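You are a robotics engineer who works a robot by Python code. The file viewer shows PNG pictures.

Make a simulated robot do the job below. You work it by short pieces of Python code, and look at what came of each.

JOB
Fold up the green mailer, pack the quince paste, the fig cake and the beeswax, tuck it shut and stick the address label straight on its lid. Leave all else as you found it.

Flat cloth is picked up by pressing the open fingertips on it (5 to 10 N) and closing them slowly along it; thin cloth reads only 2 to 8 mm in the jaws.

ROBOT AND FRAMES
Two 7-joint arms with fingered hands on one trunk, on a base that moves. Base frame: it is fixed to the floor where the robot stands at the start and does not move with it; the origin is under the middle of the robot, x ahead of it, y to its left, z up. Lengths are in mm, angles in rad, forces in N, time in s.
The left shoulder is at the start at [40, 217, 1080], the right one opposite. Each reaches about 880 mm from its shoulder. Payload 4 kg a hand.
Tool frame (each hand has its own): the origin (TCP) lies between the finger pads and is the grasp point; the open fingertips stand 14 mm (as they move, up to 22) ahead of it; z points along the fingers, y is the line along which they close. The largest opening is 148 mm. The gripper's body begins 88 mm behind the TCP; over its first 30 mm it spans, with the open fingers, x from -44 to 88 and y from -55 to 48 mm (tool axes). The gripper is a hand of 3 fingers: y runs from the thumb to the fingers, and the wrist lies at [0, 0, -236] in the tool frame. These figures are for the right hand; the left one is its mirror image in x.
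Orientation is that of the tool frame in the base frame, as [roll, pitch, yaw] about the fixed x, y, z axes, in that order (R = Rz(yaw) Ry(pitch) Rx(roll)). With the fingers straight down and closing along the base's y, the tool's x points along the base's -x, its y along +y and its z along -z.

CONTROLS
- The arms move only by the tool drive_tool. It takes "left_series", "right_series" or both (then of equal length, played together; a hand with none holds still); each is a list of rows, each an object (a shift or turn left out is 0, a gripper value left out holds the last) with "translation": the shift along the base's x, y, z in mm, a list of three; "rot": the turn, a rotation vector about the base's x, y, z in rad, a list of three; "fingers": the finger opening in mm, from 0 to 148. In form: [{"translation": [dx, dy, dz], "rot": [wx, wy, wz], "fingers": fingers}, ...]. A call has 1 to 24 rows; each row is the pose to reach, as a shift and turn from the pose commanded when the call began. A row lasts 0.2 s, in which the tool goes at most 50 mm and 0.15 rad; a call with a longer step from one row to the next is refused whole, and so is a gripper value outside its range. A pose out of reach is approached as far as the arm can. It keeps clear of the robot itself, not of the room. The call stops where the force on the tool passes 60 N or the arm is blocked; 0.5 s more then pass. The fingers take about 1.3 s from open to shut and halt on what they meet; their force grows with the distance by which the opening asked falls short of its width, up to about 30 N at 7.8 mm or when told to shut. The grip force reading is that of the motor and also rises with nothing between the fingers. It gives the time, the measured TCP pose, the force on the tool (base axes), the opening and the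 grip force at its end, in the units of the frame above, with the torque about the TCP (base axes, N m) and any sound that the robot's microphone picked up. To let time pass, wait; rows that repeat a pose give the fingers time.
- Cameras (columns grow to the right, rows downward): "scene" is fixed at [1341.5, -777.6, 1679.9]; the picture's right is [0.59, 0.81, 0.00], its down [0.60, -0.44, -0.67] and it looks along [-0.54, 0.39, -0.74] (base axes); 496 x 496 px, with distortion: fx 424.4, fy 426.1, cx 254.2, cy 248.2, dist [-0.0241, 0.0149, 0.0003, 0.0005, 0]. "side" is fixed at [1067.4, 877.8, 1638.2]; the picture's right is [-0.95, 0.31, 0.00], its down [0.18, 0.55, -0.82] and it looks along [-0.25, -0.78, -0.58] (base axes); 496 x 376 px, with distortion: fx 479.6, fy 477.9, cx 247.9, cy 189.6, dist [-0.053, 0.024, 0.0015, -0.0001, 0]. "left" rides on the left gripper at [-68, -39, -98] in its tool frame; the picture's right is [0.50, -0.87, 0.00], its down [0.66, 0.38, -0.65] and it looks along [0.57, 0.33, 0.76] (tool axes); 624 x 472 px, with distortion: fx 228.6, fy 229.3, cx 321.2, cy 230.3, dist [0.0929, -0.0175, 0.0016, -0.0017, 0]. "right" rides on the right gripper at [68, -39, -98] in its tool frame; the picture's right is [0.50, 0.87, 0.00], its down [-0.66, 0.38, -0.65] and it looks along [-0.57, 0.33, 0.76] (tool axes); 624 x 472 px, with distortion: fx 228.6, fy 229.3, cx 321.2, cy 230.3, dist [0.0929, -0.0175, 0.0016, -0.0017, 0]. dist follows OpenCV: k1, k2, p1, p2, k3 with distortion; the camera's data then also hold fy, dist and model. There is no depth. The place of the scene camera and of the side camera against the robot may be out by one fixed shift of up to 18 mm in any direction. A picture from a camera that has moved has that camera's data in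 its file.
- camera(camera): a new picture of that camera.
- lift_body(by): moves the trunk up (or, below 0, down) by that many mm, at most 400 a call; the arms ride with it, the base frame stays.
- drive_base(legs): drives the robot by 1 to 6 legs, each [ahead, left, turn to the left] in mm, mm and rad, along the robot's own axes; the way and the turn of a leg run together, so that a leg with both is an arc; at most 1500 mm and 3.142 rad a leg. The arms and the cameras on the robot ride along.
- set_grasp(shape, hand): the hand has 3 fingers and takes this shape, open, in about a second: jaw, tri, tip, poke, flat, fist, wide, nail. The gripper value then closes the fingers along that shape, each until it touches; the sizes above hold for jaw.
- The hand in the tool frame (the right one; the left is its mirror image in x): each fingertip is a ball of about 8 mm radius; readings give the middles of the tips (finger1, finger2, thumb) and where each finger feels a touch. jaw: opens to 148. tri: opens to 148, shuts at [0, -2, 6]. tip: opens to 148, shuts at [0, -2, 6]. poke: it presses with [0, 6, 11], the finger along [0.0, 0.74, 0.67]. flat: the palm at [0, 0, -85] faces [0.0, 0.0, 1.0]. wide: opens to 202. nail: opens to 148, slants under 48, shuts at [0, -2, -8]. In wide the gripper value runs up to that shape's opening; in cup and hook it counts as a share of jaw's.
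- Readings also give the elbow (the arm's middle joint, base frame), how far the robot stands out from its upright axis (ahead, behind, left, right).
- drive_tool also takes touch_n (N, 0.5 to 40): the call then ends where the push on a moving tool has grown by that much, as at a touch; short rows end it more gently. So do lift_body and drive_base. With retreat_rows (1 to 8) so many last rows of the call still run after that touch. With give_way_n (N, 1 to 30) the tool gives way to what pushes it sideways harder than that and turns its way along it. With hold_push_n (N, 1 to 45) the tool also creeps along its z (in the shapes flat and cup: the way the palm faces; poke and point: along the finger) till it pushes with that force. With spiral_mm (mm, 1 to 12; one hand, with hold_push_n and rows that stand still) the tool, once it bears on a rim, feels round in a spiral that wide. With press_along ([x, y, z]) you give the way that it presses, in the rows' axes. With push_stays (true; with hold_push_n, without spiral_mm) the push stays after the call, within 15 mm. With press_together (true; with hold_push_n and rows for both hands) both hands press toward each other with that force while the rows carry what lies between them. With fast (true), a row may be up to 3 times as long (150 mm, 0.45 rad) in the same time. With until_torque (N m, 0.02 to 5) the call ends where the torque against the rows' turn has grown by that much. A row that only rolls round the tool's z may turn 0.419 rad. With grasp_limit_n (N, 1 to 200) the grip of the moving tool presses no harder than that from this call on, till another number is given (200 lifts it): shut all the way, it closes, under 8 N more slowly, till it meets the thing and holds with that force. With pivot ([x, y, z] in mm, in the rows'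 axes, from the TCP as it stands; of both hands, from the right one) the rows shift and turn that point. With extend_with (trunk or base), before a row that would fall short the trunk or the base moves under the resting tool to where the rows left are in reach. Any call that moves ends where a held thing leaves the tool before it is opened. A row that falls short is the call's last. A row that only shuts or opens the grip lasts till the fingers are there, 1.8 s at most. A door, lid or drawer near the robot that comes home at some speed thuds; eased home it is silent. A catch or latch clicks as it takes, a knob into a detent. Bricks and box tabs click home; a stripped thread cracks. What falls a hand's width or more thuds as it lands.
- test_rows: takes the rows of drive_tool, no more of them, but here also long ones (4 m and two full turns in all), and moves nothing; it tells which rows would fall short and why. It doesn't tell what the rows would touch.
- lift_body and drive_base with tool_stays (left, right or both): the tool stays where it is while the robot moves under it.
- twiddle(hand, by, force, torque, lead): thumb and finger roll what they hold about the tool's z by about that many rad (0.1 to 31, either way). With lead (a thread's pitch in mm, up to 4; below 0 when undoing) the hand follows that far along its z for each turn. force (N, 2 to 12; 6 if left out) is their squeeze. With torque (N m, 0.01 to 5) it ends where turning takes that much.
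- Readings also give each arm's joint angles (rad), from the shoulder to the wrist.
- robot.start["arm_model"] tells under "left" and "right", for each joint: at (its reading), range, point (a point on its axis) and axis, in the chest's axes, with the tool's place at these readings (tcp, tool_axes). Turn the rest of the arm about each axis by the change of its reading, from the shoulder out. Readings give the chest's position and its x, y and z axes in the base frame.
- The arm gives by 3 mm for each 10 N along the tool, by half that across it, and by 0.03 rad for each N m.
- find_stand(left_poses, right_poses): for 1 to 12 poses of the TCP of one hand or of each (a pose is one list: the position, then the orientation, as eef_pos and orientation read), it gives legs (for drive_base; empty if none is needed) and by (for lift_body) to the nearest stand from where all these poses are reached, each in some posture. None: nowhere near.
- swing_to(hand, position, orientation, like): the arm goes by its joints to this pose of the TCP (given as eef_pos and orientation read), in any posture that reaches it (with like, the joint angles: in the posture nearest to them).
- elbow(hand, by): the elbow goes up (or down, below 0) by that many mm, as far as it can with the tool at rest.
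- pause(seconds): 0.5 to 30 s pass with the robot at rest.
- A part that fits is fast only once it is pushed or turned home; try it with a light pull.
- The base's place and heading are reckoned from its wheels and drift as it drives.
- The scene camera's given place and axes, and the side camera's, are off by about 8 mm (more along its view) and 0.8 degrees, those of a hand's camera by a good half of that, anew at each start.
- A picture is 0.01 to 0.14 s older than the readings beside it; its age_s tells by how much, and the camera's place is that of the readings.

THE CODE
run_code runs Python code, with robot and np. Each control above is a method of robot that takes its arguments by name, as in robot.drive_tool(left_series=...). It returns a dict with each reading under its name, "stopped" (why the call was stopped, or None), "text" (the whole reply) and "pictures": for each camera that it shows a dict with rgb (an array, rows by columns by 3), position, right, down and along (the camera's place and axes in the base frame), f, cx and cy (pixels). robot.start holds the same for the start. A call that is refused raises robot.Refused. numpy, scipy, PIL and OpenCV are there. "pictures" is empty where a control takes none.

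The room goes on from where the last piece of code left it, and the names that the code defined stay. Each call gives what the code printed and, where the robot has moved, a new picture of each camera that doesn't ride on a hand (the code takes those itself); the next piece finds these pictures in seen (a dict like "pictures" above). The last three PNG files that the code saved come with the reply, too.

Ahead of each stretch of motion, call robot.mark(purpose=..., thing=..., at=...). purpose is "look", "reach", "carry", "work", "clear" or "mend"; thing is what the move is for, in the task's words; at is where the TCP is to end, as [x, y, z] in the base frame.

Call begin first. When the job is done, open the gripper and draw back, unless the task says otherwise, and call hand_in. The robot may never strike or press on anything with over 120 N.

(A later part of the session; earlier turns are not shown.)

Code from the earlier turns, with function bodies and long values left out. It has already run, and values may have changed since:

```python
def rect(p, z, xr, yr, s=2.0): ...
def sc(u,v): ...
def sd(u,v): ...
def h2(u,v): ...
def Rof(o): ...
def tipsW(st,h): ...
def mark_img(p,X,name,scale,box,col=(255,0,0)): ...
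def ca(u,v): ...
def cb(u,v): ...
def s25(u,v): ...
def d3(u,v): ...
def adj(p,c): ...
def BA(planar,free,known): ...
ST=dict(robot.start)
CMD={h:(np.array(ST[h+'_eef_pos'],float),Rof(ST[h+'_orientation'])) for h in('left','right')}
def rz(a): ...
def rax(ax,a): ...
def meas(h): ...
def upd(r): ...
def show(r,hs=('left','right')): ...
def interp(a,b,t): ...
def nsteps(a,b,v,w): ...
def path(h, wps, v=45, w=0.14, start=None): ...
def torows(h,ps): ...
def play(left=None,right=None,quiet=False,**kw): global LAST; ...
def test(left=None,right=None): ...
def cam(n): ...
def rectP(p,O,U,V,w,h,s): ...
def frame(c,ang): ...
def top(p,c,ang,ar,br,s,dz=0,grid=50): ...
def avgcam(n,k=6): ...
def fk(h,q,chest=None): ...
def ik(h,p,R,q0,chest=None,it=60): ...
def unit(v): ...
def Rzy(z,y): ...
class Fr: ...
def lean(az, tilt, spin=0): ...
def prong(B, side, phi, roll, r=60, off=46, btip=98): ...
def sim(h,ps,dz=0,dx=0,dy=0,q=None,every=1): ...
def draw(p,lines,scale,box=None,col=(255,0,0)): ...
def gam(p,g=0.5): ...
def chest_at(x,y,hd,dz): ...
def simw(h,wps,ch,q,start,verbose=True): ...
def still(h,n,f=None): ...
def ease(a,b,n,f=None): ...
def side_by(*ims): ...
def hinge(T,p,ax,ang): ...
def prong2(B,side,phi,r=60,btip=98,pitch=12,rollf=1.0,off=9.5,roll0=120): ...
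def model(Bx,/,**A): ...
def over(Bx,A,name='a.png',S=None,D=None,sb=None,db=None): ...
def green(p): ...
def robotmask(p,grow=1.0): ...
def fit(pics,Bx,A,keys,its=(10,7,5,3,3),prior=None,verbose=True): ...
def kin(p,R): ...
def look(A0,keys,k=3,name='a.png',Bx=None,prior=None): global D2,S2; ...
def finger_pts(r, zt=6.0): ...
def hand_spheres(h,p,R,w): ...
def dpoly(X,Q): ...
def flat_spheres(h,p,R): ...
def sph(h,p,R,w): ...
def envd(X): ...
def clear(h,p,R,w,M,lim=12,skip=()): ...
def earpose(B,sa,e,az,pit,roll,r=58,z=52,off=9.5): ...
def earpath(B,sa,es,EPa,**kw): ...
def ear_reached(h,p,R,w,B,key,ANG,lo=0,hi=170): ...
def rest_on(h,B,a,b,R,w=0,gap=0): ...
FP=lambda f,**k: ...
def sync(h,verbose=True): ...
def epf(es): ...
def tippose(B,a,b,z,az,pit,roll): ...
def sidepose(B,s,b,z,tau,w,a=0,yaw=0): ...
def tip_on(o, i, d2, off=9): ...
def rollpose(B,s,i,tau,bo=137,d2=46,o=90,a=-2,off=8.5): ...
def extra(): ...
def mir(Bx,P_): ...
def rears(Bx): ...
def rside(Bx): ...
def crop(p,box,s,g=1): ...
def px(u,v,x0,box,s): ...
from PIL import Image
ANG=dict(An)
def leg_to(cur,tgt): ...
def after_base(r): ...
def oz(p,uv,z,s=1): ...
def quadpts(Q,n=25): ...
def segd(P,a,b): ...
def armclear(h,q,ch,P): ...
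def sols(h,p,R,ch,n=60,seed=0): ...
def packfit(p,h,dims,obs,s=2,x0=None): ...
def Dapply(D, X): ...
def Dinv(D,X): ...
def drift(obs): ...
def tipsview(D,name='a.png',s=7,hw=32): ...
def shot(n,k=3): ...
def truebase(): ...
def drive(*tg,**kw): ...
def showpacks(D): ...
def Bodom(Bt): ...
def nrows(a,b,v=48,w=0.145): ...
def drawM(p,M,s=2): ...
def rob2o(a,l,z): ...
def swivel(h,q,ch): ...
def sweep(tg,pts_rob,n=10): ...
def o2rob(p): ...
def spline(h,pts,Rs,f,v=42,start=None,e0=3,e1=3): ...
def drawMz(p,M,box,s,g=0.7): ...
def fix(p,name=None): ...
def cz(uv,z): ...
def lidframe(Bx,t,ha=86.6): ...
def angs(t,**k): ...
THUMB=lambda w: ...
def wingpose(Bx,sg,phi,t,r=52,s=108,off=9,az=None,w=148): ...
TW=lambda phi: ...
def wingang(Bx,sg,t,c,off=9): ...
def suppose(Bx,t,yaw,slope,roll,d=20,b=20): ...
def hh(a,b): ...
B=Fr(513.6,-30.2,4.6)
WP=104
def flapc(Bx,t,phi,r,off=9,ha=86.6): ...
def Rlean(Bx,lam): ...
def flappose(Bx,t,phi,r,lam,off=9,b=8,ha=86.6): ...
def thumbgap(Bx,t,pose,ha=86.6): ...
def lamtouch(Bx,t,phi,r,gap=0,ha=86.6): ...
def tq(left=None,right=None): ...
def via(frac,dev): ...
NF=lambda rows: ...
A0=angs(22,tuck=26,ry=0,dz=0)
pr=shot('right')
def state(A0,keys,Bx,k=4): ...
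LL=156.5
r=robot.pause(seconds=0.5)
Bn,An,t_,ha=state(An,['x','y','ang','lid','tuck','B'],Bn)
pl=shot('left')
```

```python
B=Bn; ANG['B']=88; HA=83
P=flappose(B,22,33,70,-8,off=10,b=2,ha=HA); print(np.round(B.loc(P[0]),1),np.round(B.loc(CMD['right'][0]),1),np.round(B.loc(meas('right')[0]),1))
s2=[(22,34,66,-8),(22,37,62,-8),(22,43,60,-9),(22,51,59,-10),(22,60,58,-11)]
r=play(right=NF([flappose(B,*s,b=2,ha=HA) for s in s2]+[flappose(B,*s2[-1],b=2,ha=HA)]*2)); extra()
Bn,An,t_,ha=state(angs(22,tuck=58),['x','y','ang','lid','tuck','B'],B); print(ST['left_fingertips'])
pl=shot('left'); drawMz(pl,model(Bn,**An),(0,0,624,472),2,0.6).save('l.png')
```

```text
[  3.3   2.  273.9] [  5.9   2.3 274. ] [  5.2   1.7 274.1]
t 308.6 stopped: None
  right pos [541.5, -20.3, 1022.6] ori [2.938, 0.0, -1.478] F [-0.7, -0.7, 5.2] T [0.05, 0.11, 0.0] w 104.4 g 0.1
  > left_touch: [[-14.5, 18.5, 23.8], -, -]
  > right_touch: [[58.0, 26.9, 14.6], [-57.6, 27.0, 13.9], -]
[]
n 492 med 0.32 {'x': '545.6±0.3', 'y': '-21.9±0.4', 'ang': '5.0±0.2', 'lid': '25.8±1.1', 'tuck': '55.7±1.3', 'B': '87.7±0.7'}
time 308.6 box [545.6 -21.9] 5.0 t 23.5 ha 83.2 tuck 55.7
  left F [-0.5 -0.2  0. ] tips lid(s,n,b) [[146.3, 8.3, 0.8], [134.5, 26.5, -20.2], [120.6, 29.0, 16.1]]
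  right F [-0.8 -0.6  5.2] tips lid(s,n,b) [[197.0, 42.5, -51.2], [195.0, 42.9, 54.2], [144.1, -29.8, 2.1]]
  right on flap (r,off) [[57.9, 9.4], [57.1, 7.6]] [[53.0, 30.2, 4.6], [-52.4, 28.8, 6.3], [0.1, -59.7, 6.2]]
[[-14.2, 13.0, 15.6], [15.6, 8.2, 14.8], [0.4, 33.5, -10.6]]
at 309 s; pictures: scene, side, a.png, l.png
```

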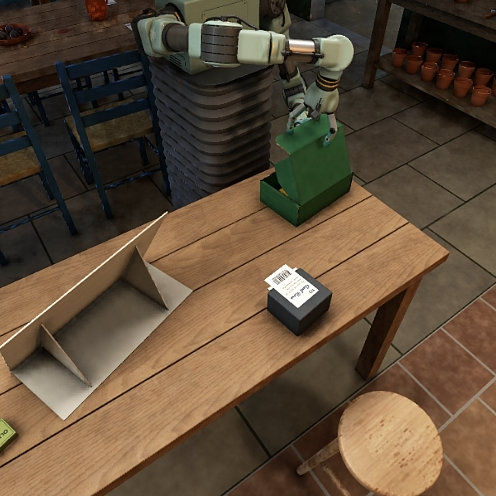

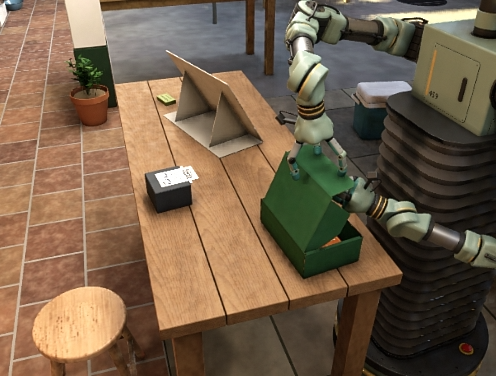

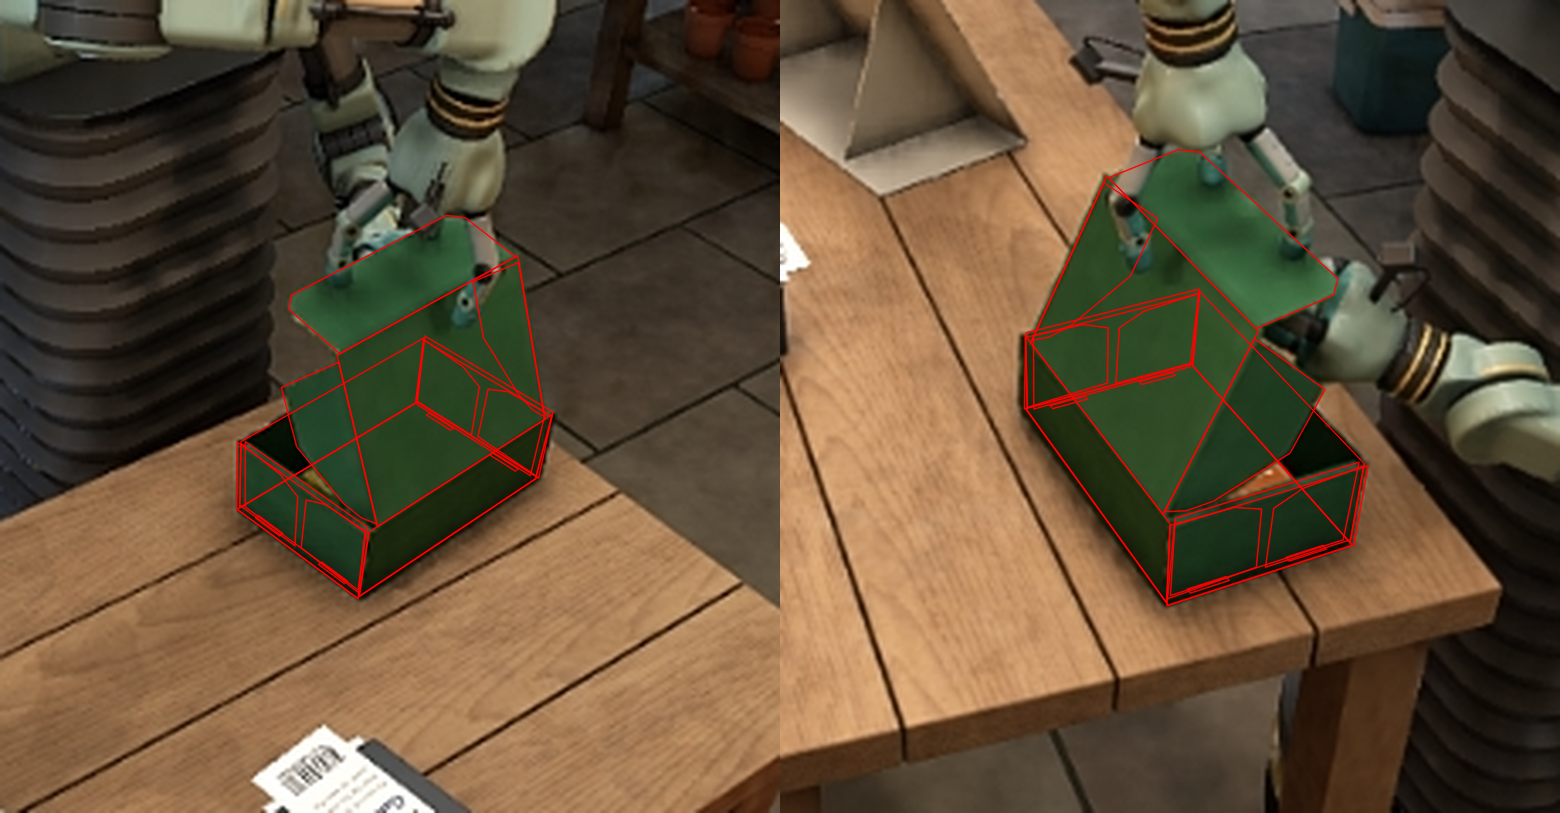

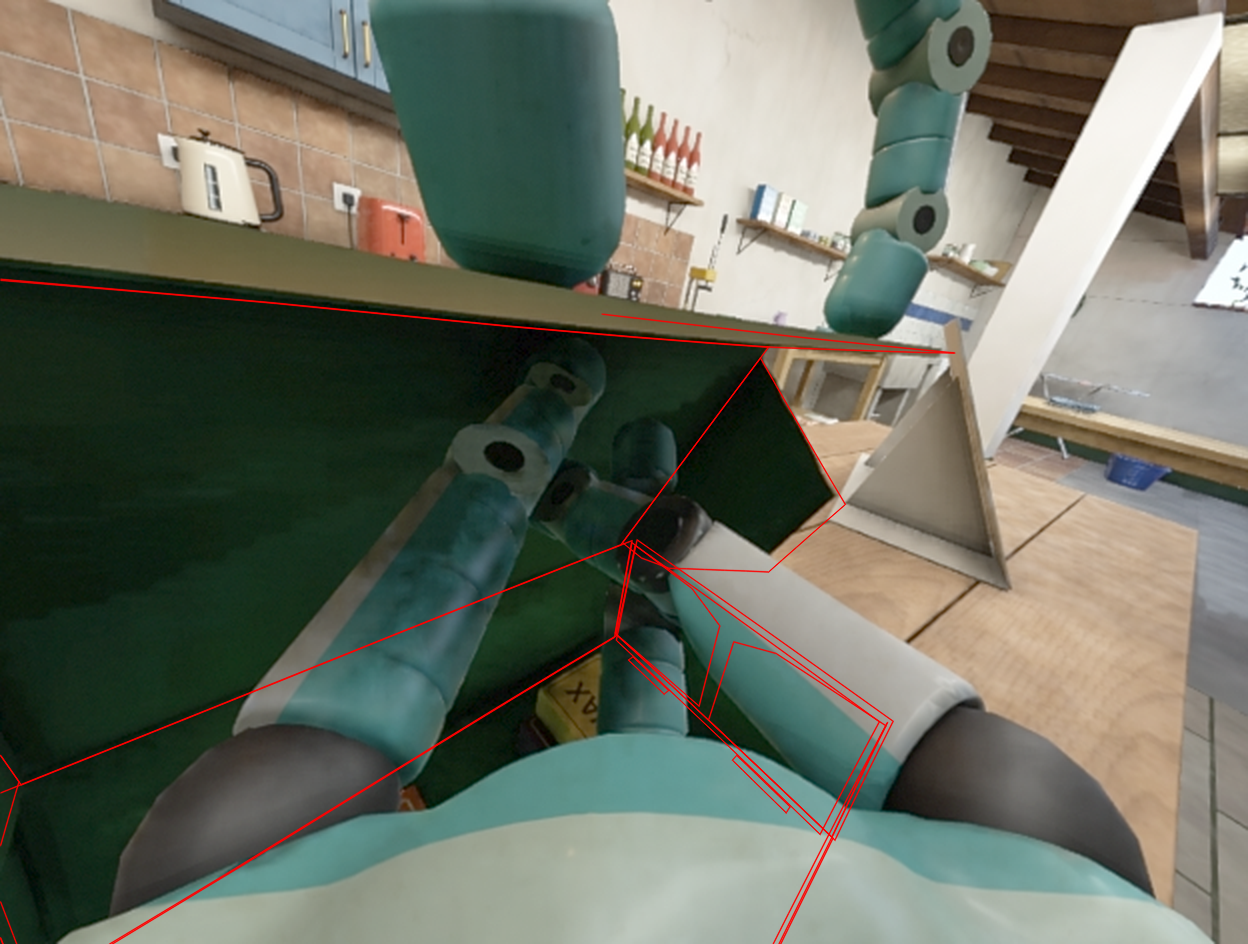

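```python
B=Fr(545.5,-21.9,5.05)
pL0,RL0=CMD['left']; zL=RL0[:,2]
pObs=B.p(-95,175,160)
rowsL=NF([CMD['left']]*1+spline('left',[pL0-45*zL+[0,0,-3],pL0-95*zL+B.R@[0,22,0],pObs],[RL0]*3,0,v=30,e0=2,e1=2))
n=len(rowsL); print(n)
ph=np.interp(np.arange(n),[0,1,2,4,n-1],[65,69,72,77,88]); 
s3=[(23,p,np.interp(p,[60,88],[58,55]),np.interp(p,[60,88],[-11,-18])) for p in ph]
rowsR=NF([flappose(B,*s,b=2,ha=HA) for s in s3])
for a,b,s in zip(rowsL,rowsR,s3):
    M_=model(B,**angs(23,tuck=s[1])); print(round(s[1]),np.round(B.loc(a[0])),clear('left',a[0],a[1],'flat',M_,15),hh((a[0],a[1],'flat'),(b[0],b[1],WP)),np.round(thumbgap(B,23,b,HA)))
print(tq(left=rowsL,right=rowsR))
```

```text
11
65 [ -7.  -4. 203.] {'lid:f1': -1, 'tuck:f1': 4} 19 [ 16. 137.]
69 [-13.   1. 199.] {'lid:f1': 7, 'tuck:f1': 7} 20 [ 14. 132.]
72 [-25.  12. 192.] {'tuck:f1': 13} 21 [ 12. 128.]
74 [-42.  30. 183.] {} 21 [ 10. 125.]
77 [-58.  51. 177.] {} 21 [  9. 122.]
79 [-71.  73. 173.] {} 33 [  8. 120.]
81 [-79.  97. 169.] {} 52 [  7. 118.]
82 [-87. 122. 165.] {} 74 [  6. 115.]
84 [-92. 148. 162.] {} 95 [  6. 113.]
86 [-94. 166. 161.] {} 109 [  5. 111.]
88 [-95. 175. 160.] {} 116 [  4. 108.]
every row is in reach
at 309 s; pictures: scene, side
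```

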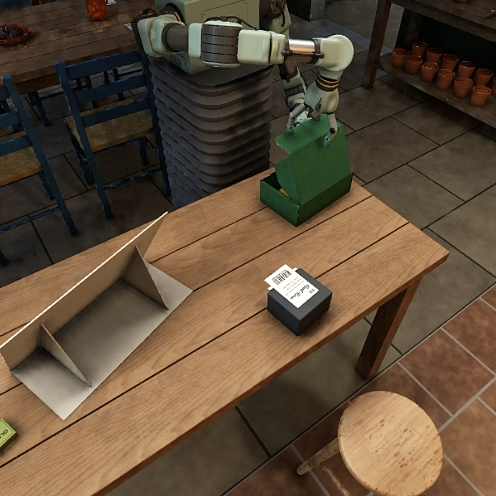

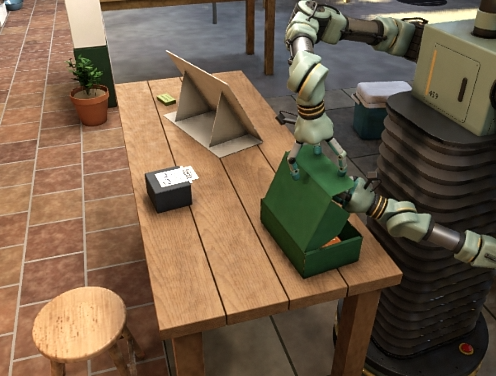

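```python
r=play(left=rowsL,right=rowsR); extra()
Bn,An,t_,ha=state(angs(24,tuck=85),['x','y','ang','lid','tuck','B'],B)
pl=shot('left'); drawMz(pl,model(Bn,**An),(0,0,624,472),2,0.6).save('l.png')
```

```text
t 312.1 stopped: None
  left pos [435.3, 144.8, 940.2] ori [-1.094, 0.774, -1.881] F [0.6, -0.9, -0.1] T [0.01, -0.01, -0.03] w 142.0 g 0.1
  right pos [541.6, -18.8, 990.5] ori [2.824, 0.001, -1.479] F [-1.6, 0.5, 2.9] T [-0.04, 0.07, 0.03] w 103.4 g 0.1
  > right_touch: [[56.6, 26.2, 15.1], [-56.3, 26.7, 15.8], -]
[]
n 520 med 0.32 {'x': '545.5±0.3', 'y': '-22.0±0.4', 'ang': '5.0±0.2', 'lid': '27.0±1.0', 'tuck': '84.1±0.8', 'B': '87.6±0.6'}
time 312.1 box [545.5 -22. ] 5.0 t 24.6 ha 83.3 tuck 84.1
  left F [ 0.5 -0.9 -0.1] tips lid(s,n,b) [[143.4, 107.9, 179.4], [131.9, 123.6, 159.2], [118.0, 126.3, 195.4]]
  right F [-1.6  0.6  2.9] tips lid(s,n,b) [[170.0, 50.1, -47.9], [170.6, 51.8, 55.5], [109.4, -14.7, 3.7]]
  right on flap (r,off) [[51.2, 8.2], [53.0, 8.7]] [[51.2, 29.3, 5.8], [-52.2, 30.4, 6.4], [0.1, -59.7, 6.2]]
at 312 s; pictures: scene, side, a.png, l.png
```

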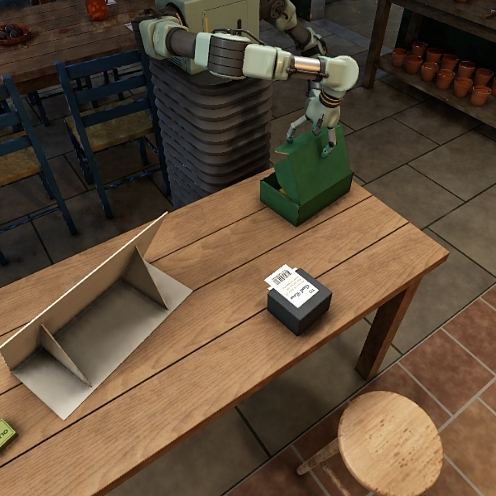

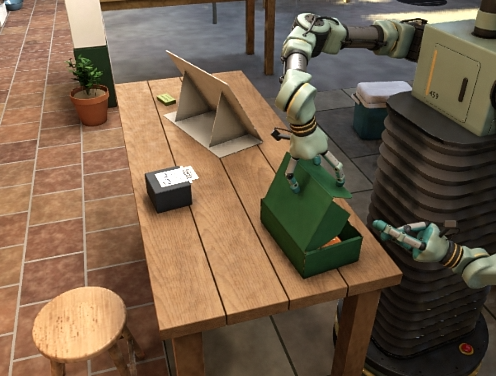

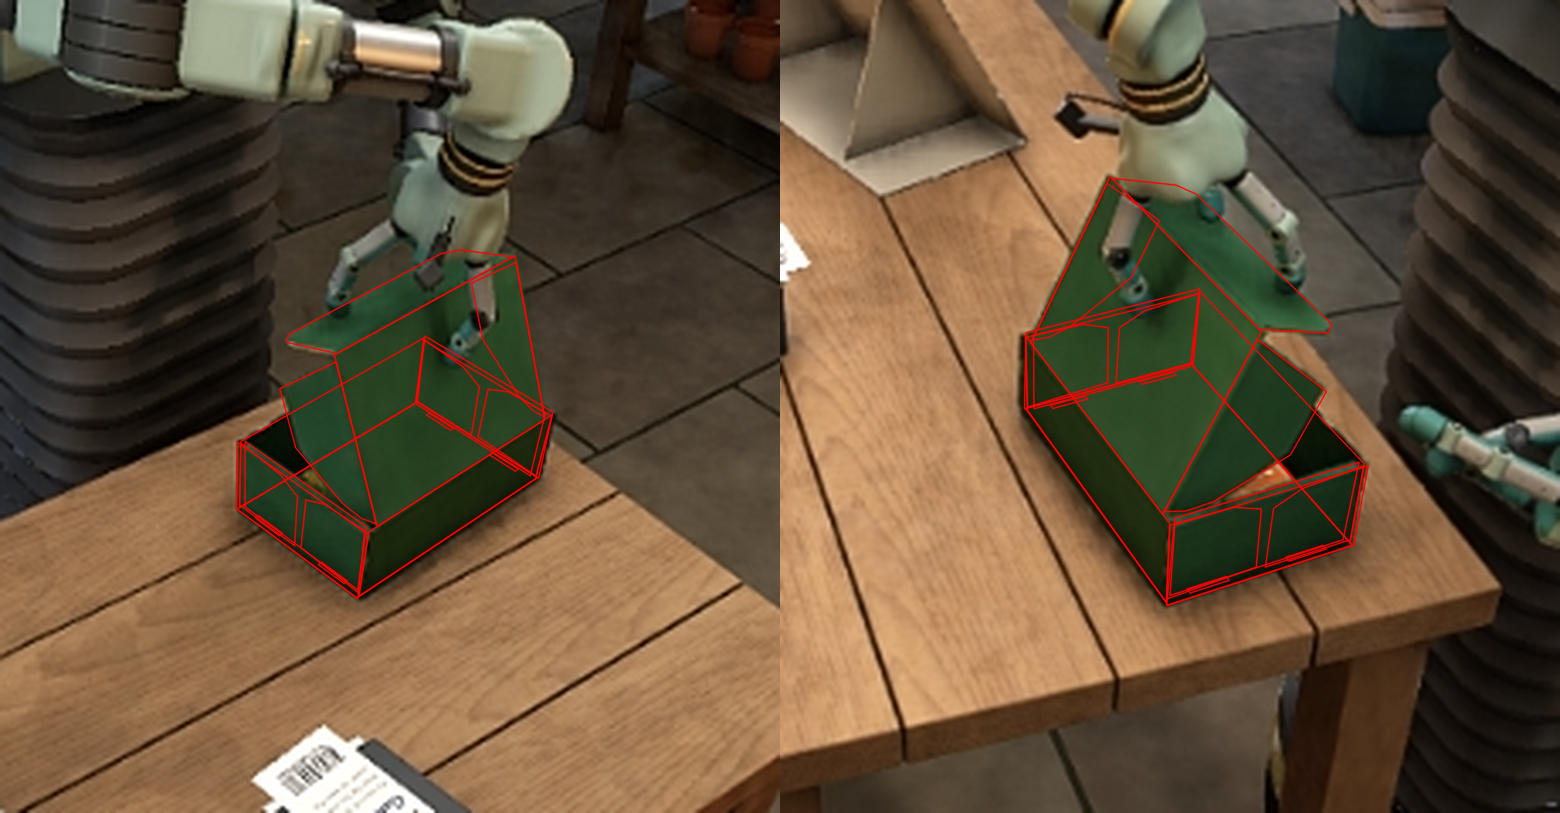

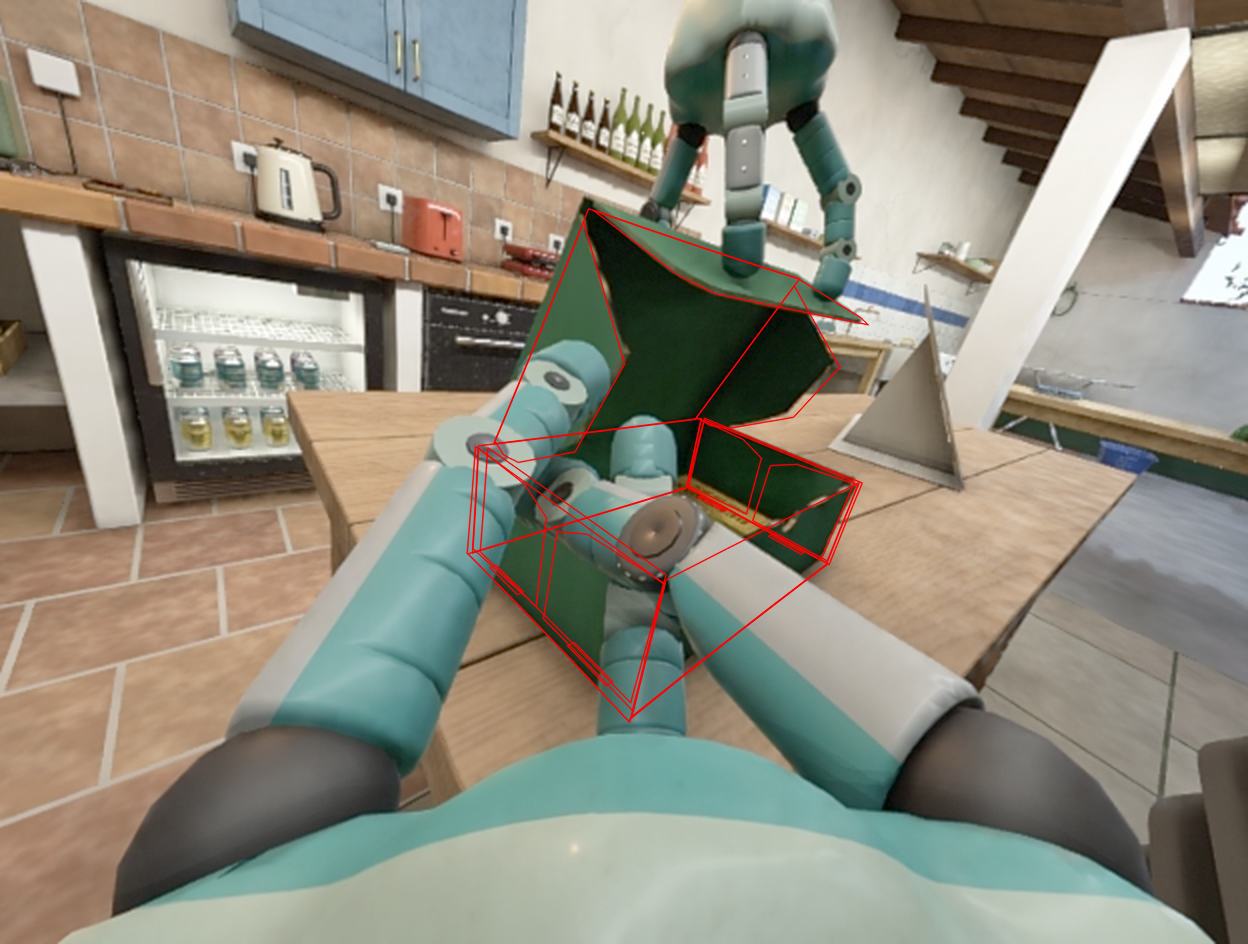

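```python
s4=[(26,90,53,3),(28,96,53,1.5),(31,100,53,0),(35,102,53,0),(39,103,53,0),(43,103,53,0)]
rows=NF([flappose(B,t,p,r_,lamtouch(B,t,p,r_,g,HA),b=3,ha=HA) for t,p,r_,g in s4])
print([round(lamtouch(B,t,p,r_,g,HA)) for t,p,r_,g in s4],tq(right=rows))
robot.mark(purpose='work',thing='green mailer (close and tuck the lid)',at=[float(x) for x in rows[-1][0]])
r=play(right=rows+[rows[-1]]); extra()
Bn,An,t_,ha=state(angs(43,tuck=102),['x','y','ang','lid','tuck','B'],B)
pl=shot('left'); drawMz(pl,model(Bn,**An),(220,90,460,330),5,0.6).save('l.png')
```

```text
[-18, -17, -15, -11, -7, -3] every row is in reach
t 313.7 stopped: None
  right pos [512.5, -20.3, 941.6] ori [3.091, -0.003, -1.479] F [-1.7, -0.8, 2.8] T [0.05, 0.08, 0.01] w 106.1 g 0.0
  > right_touch: [[55.8, 24.8, 11.7], [-55.1, 25.7, 13.1], -]
[]
n 518 med 0.3 {'x': '545.6±0.3', 'y': '-22.3±0.4', 'ang': '4.9±0.2', 'lid': '46.4±0.9', 'tuck': '113.5±1.8', 'B': '87.8±0.5'}
time 313.7 box [545.6 -22.3] 4.9 t 44.2 ha 83.0 tuck 113.5
  left F [ 0.4 -0.  -0.4] tips lid(s,n,b) [[171.3, 53.6, 179.5], [165.8, 72.1, 159.3], [153.6, 79.4, 195.5]]
  right F [-1.8 -0.7  2.8] tips lid(s,n,b) [[157.3, 51.1, -48.1], [157.1, 51.2, 57.9], [91.0, -9.7, 5.1]]
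  right on flap (r,off) [[46.6, 21.1], [46.7, 20.9]] [[52.7, 30.5, 5.8], [-53.2, 29.8, 5.6], [0.1, -59.7, 6.2]]
at 314 s; pictures: scene, side, a.png, l.png
```

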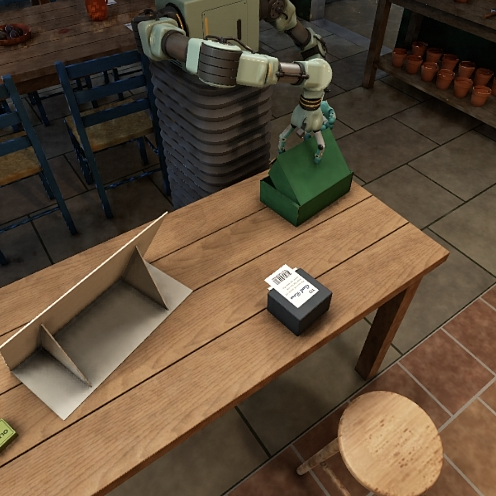

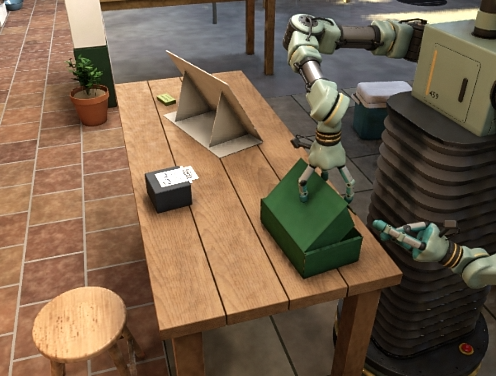

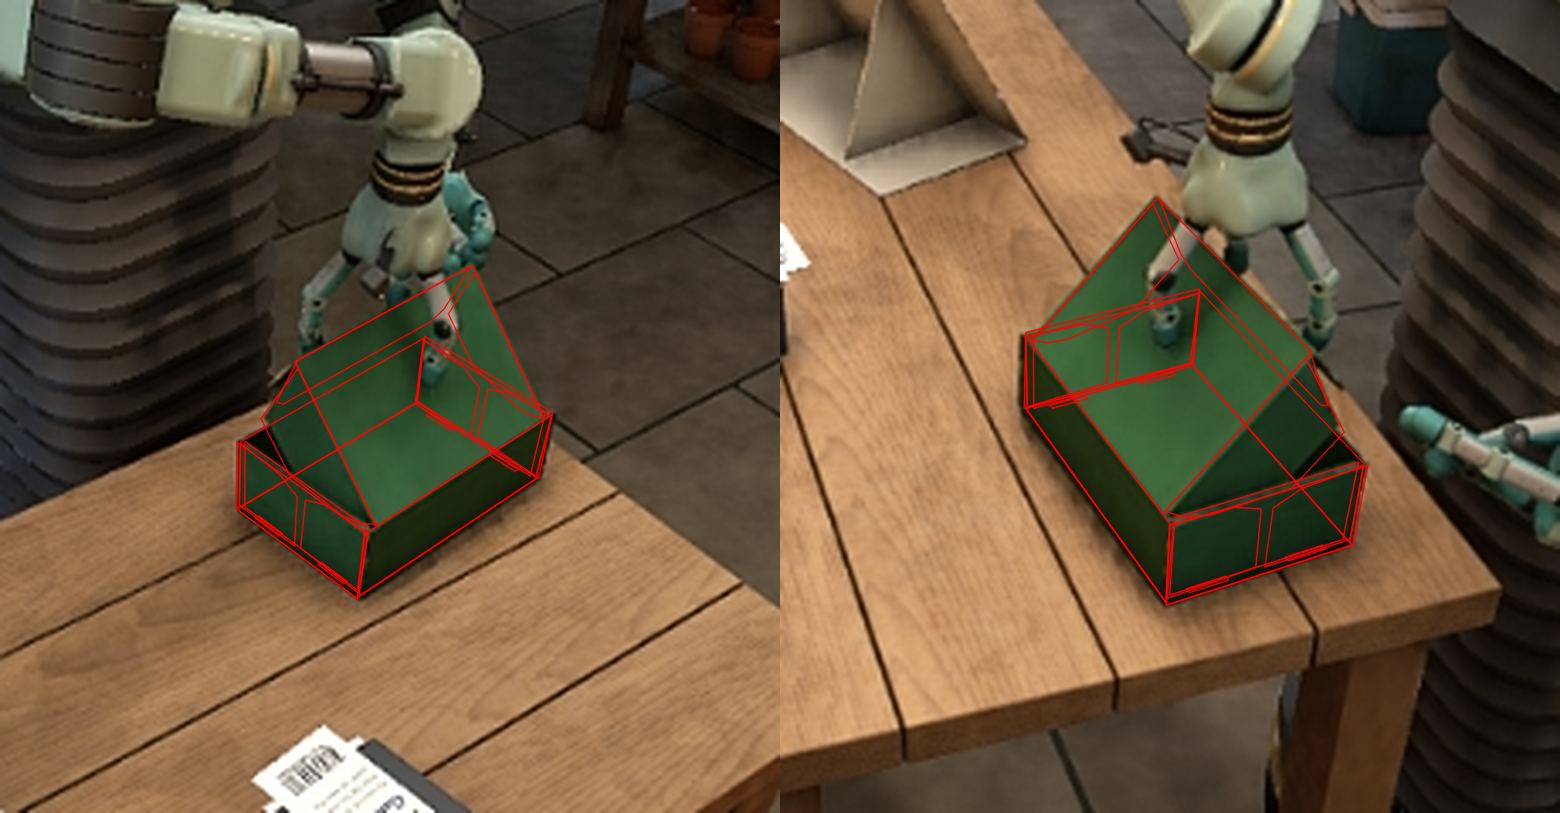

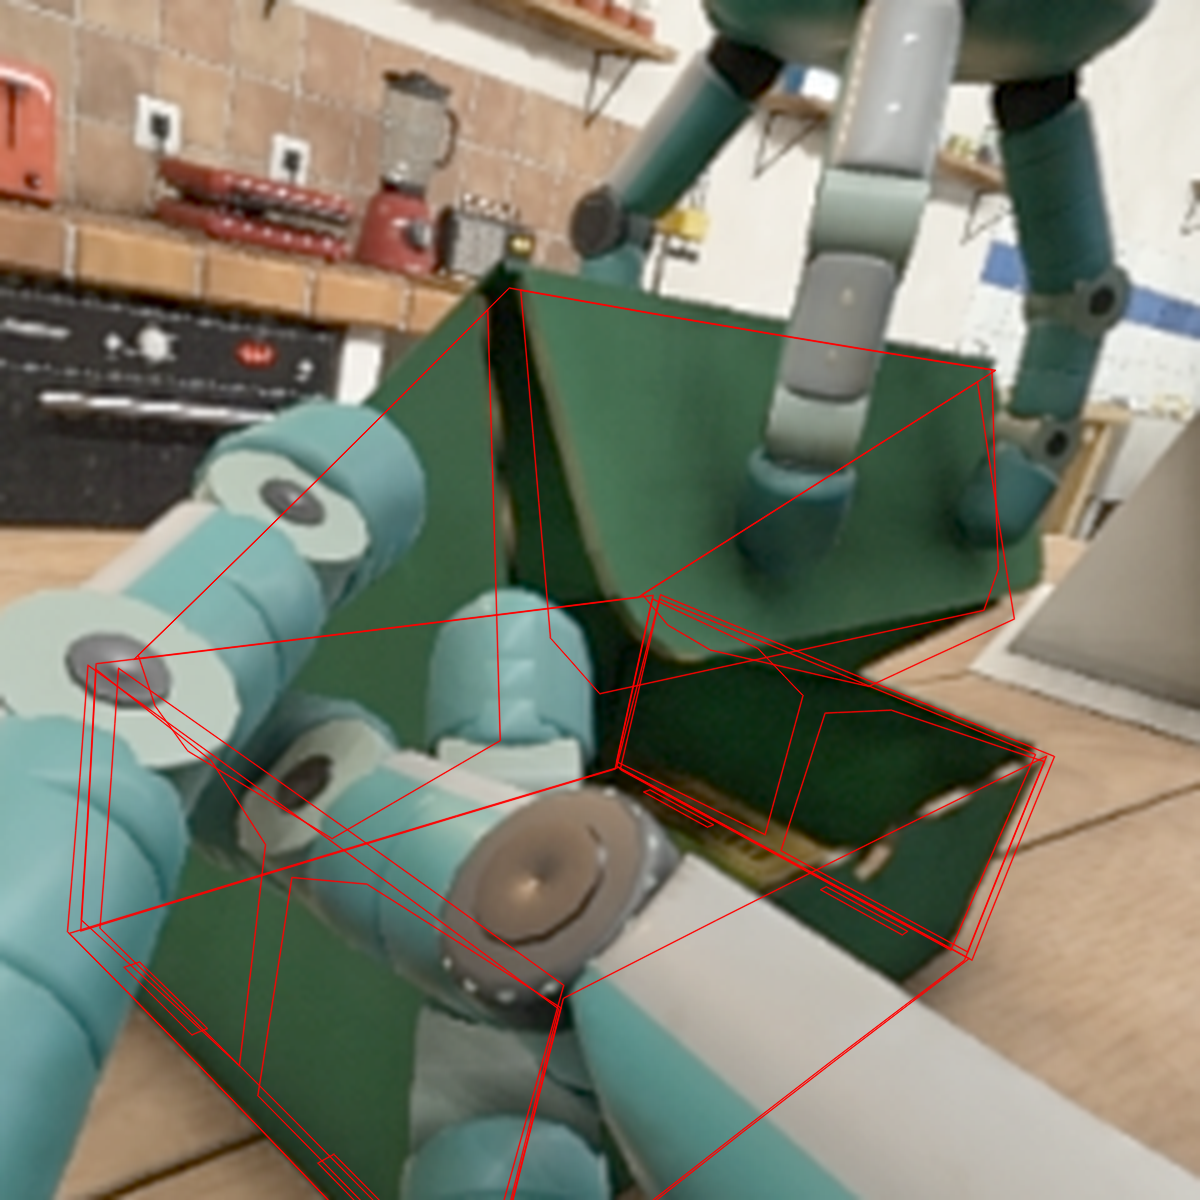

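```python
s5=[(46,104,53,0),(50,105.5,53,0),(54,106.5,53,0),(57,107,53,0)]
rows=NF([flappose(B,t,p,r_,lamtouch(B,t,p,r_,g,HA),b=3,ha=HA) for t,p,r_,g in s5])
r=play(right=rows+[rows[-1]]); extra()
Bn,An,t_,ha=state(angs(57,tuck=104),['x','y','ang','lid','B'],B)
pl=shot('left',5); drawMz(pl,model(Bn,**An),(280,140,460,320),7,0.6).save('l.png'); crop(pl,(280,140,460,320),7,0.6).save('b.png')
```

```text
t 315.2 stopped: None
  right pos [498.1, -22.2, 910.4] ori [-2.951, -0.003, -1.479] F [-1.5, 0.2, 2.9] T [0.01, -0.02, -0.03] w 96.3 g 1.5
  > right_touch: [[49.7, 24.9, 11.8], [-49.2, 23.7, 10.1], [-0.1, -52.9, 11.5]]
[]
n 522 med 0.32 {'x': '545.5±0.3', 'y': '-22.0±0.4', 'ang': '5.2±0.2', 'lid': '60.3±0.6', 'B': '87.9±0.4'}
time 315.2 box [545.5 -22. ] 5.2 t 58.2 ha 83.0 tuck 104
  left F [-0.4 -0.3 -0.7] tips lid(s,n,b) [[178.3, 10.2, 179.7], [177.4, 29.6, 159.5], [167.2, 39.5, 195.7]]
  right F [-1.5  0.3  2.9] tips lid(s,n,b) [[154.0, 50.7, -43.1], [154.6, 51.4, 51.0], [90.3, -9.1, 4.3]]
  right on flap (r,off) [[49.8, 9.8], [50.3, 10.6]] [[47.1, 29.3, 6.6], [-47.0, 30.0, 6.4], [-0.1, -58.2, 5.8]]
at 315 s; pictures: scene, side, a.png, l.png, b.png
```

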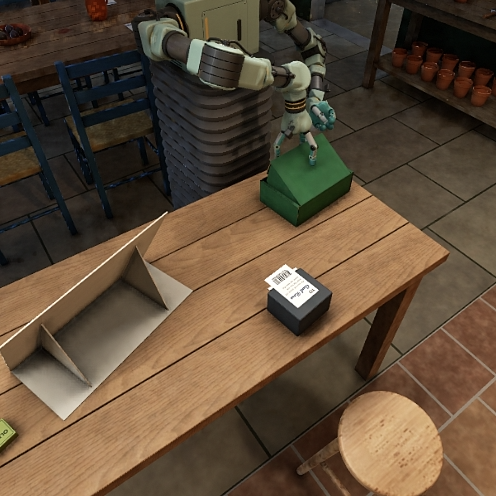

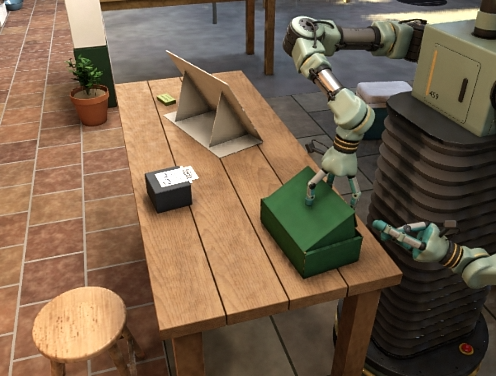

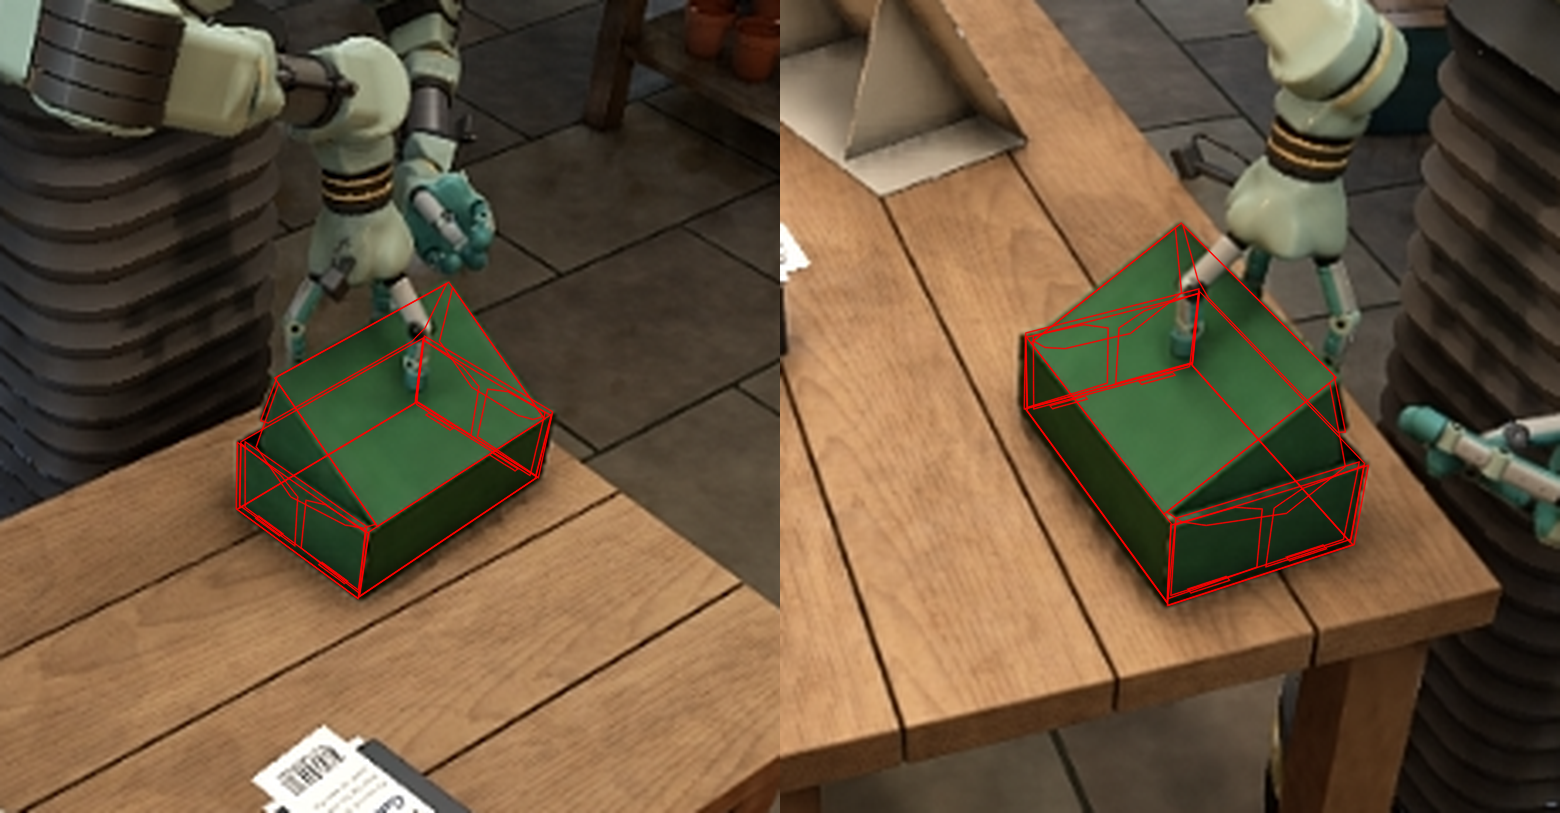

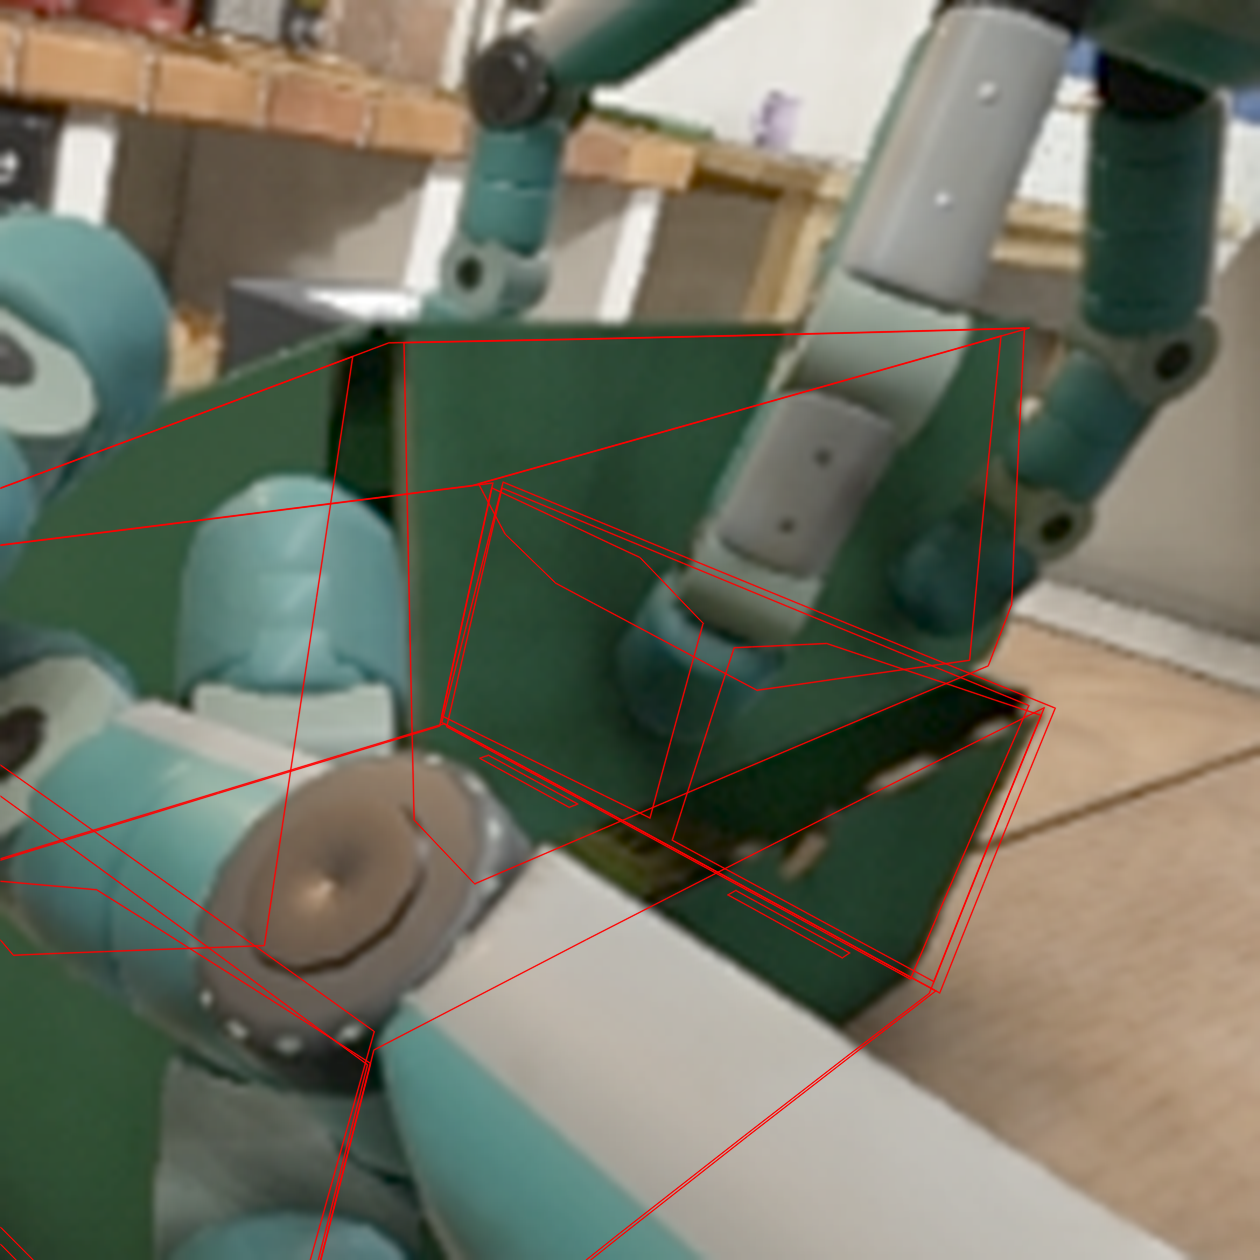

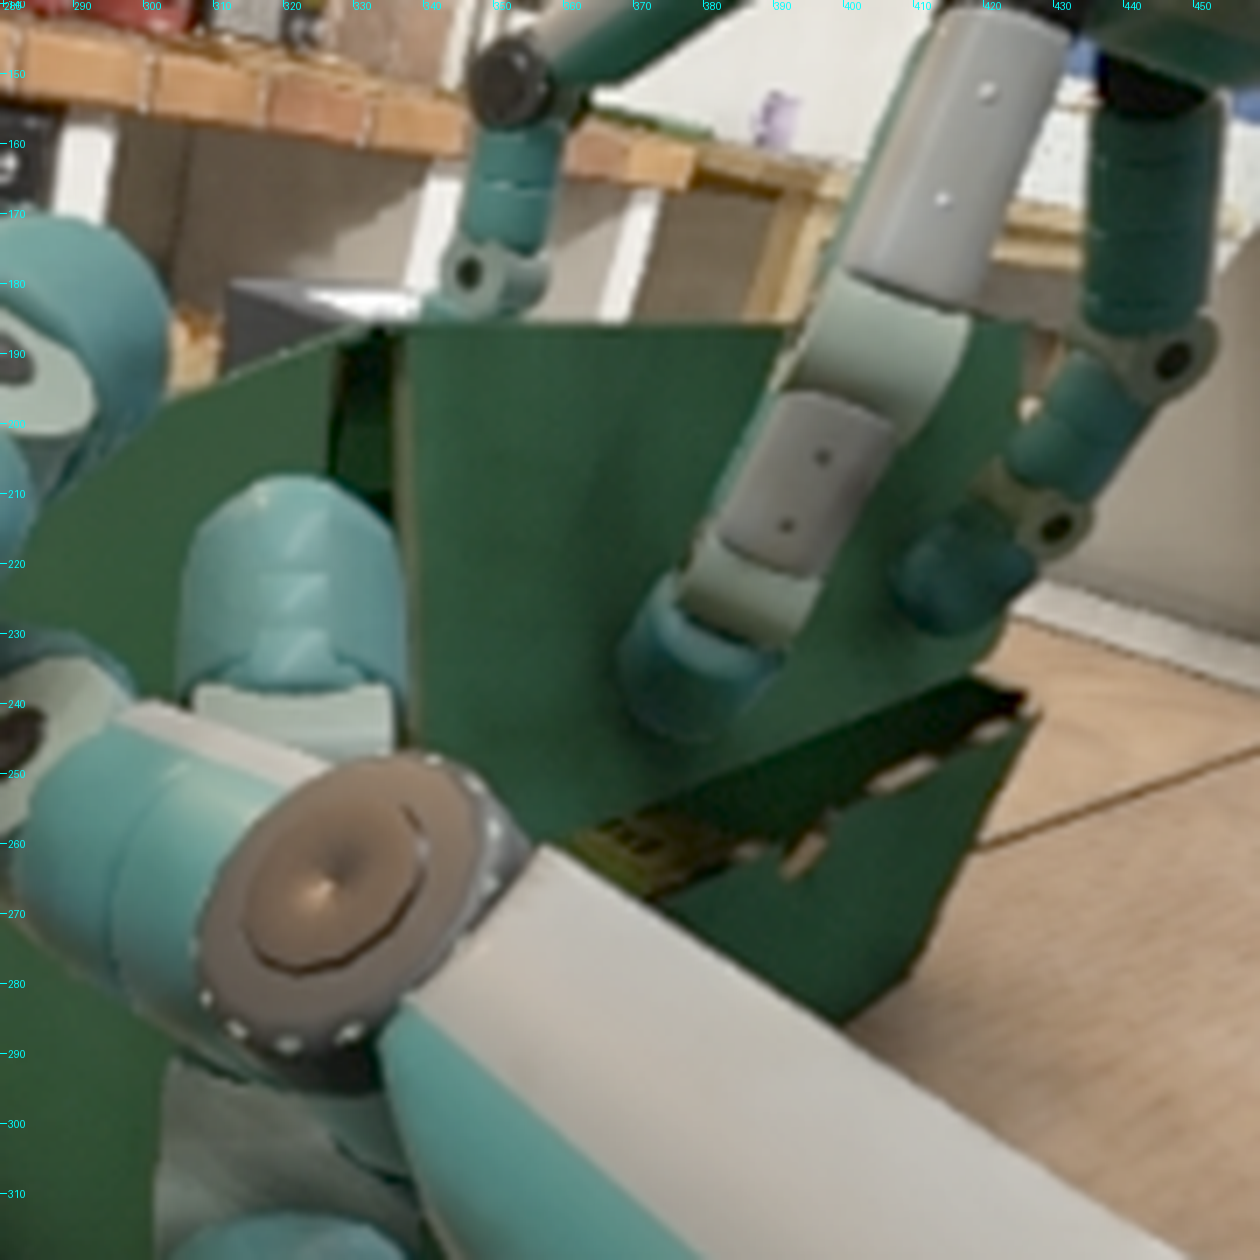

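```python
import inspect, time
print(ANG)
ps=shot('scene'); pd=shot('side'); pl=shot('left'); pr=shot('right')
side_by(Image.fromarray(ps['rgb']).resize((992,992),Image.LANCZOS),Image.fromarray(pd['rgb']).resize((992,752),Image.LANCZOS)).save('a.png')
side_by(Image.fromarray(pl['rgb']).resize((936,708),Image.LANCZOS),Image.fromarray(pr['rgb']).resize((936,708),Image.LANCZOS)).save('b.png')
crop(pl,(280,140,460,320),5).save('c.png')
```

```text
{'B': 88, 'lid': 0, 'ebL': 90, 'F': 90, 'efL': 90, 'oL': 90, 'iL': 180, 'ebR': 90, 'efR': 90, 'oR': 90, 'iR': 180, 'wL': 80, 'wR': 83}
at 315 s; pictures: a.png, b.png, c.png
```

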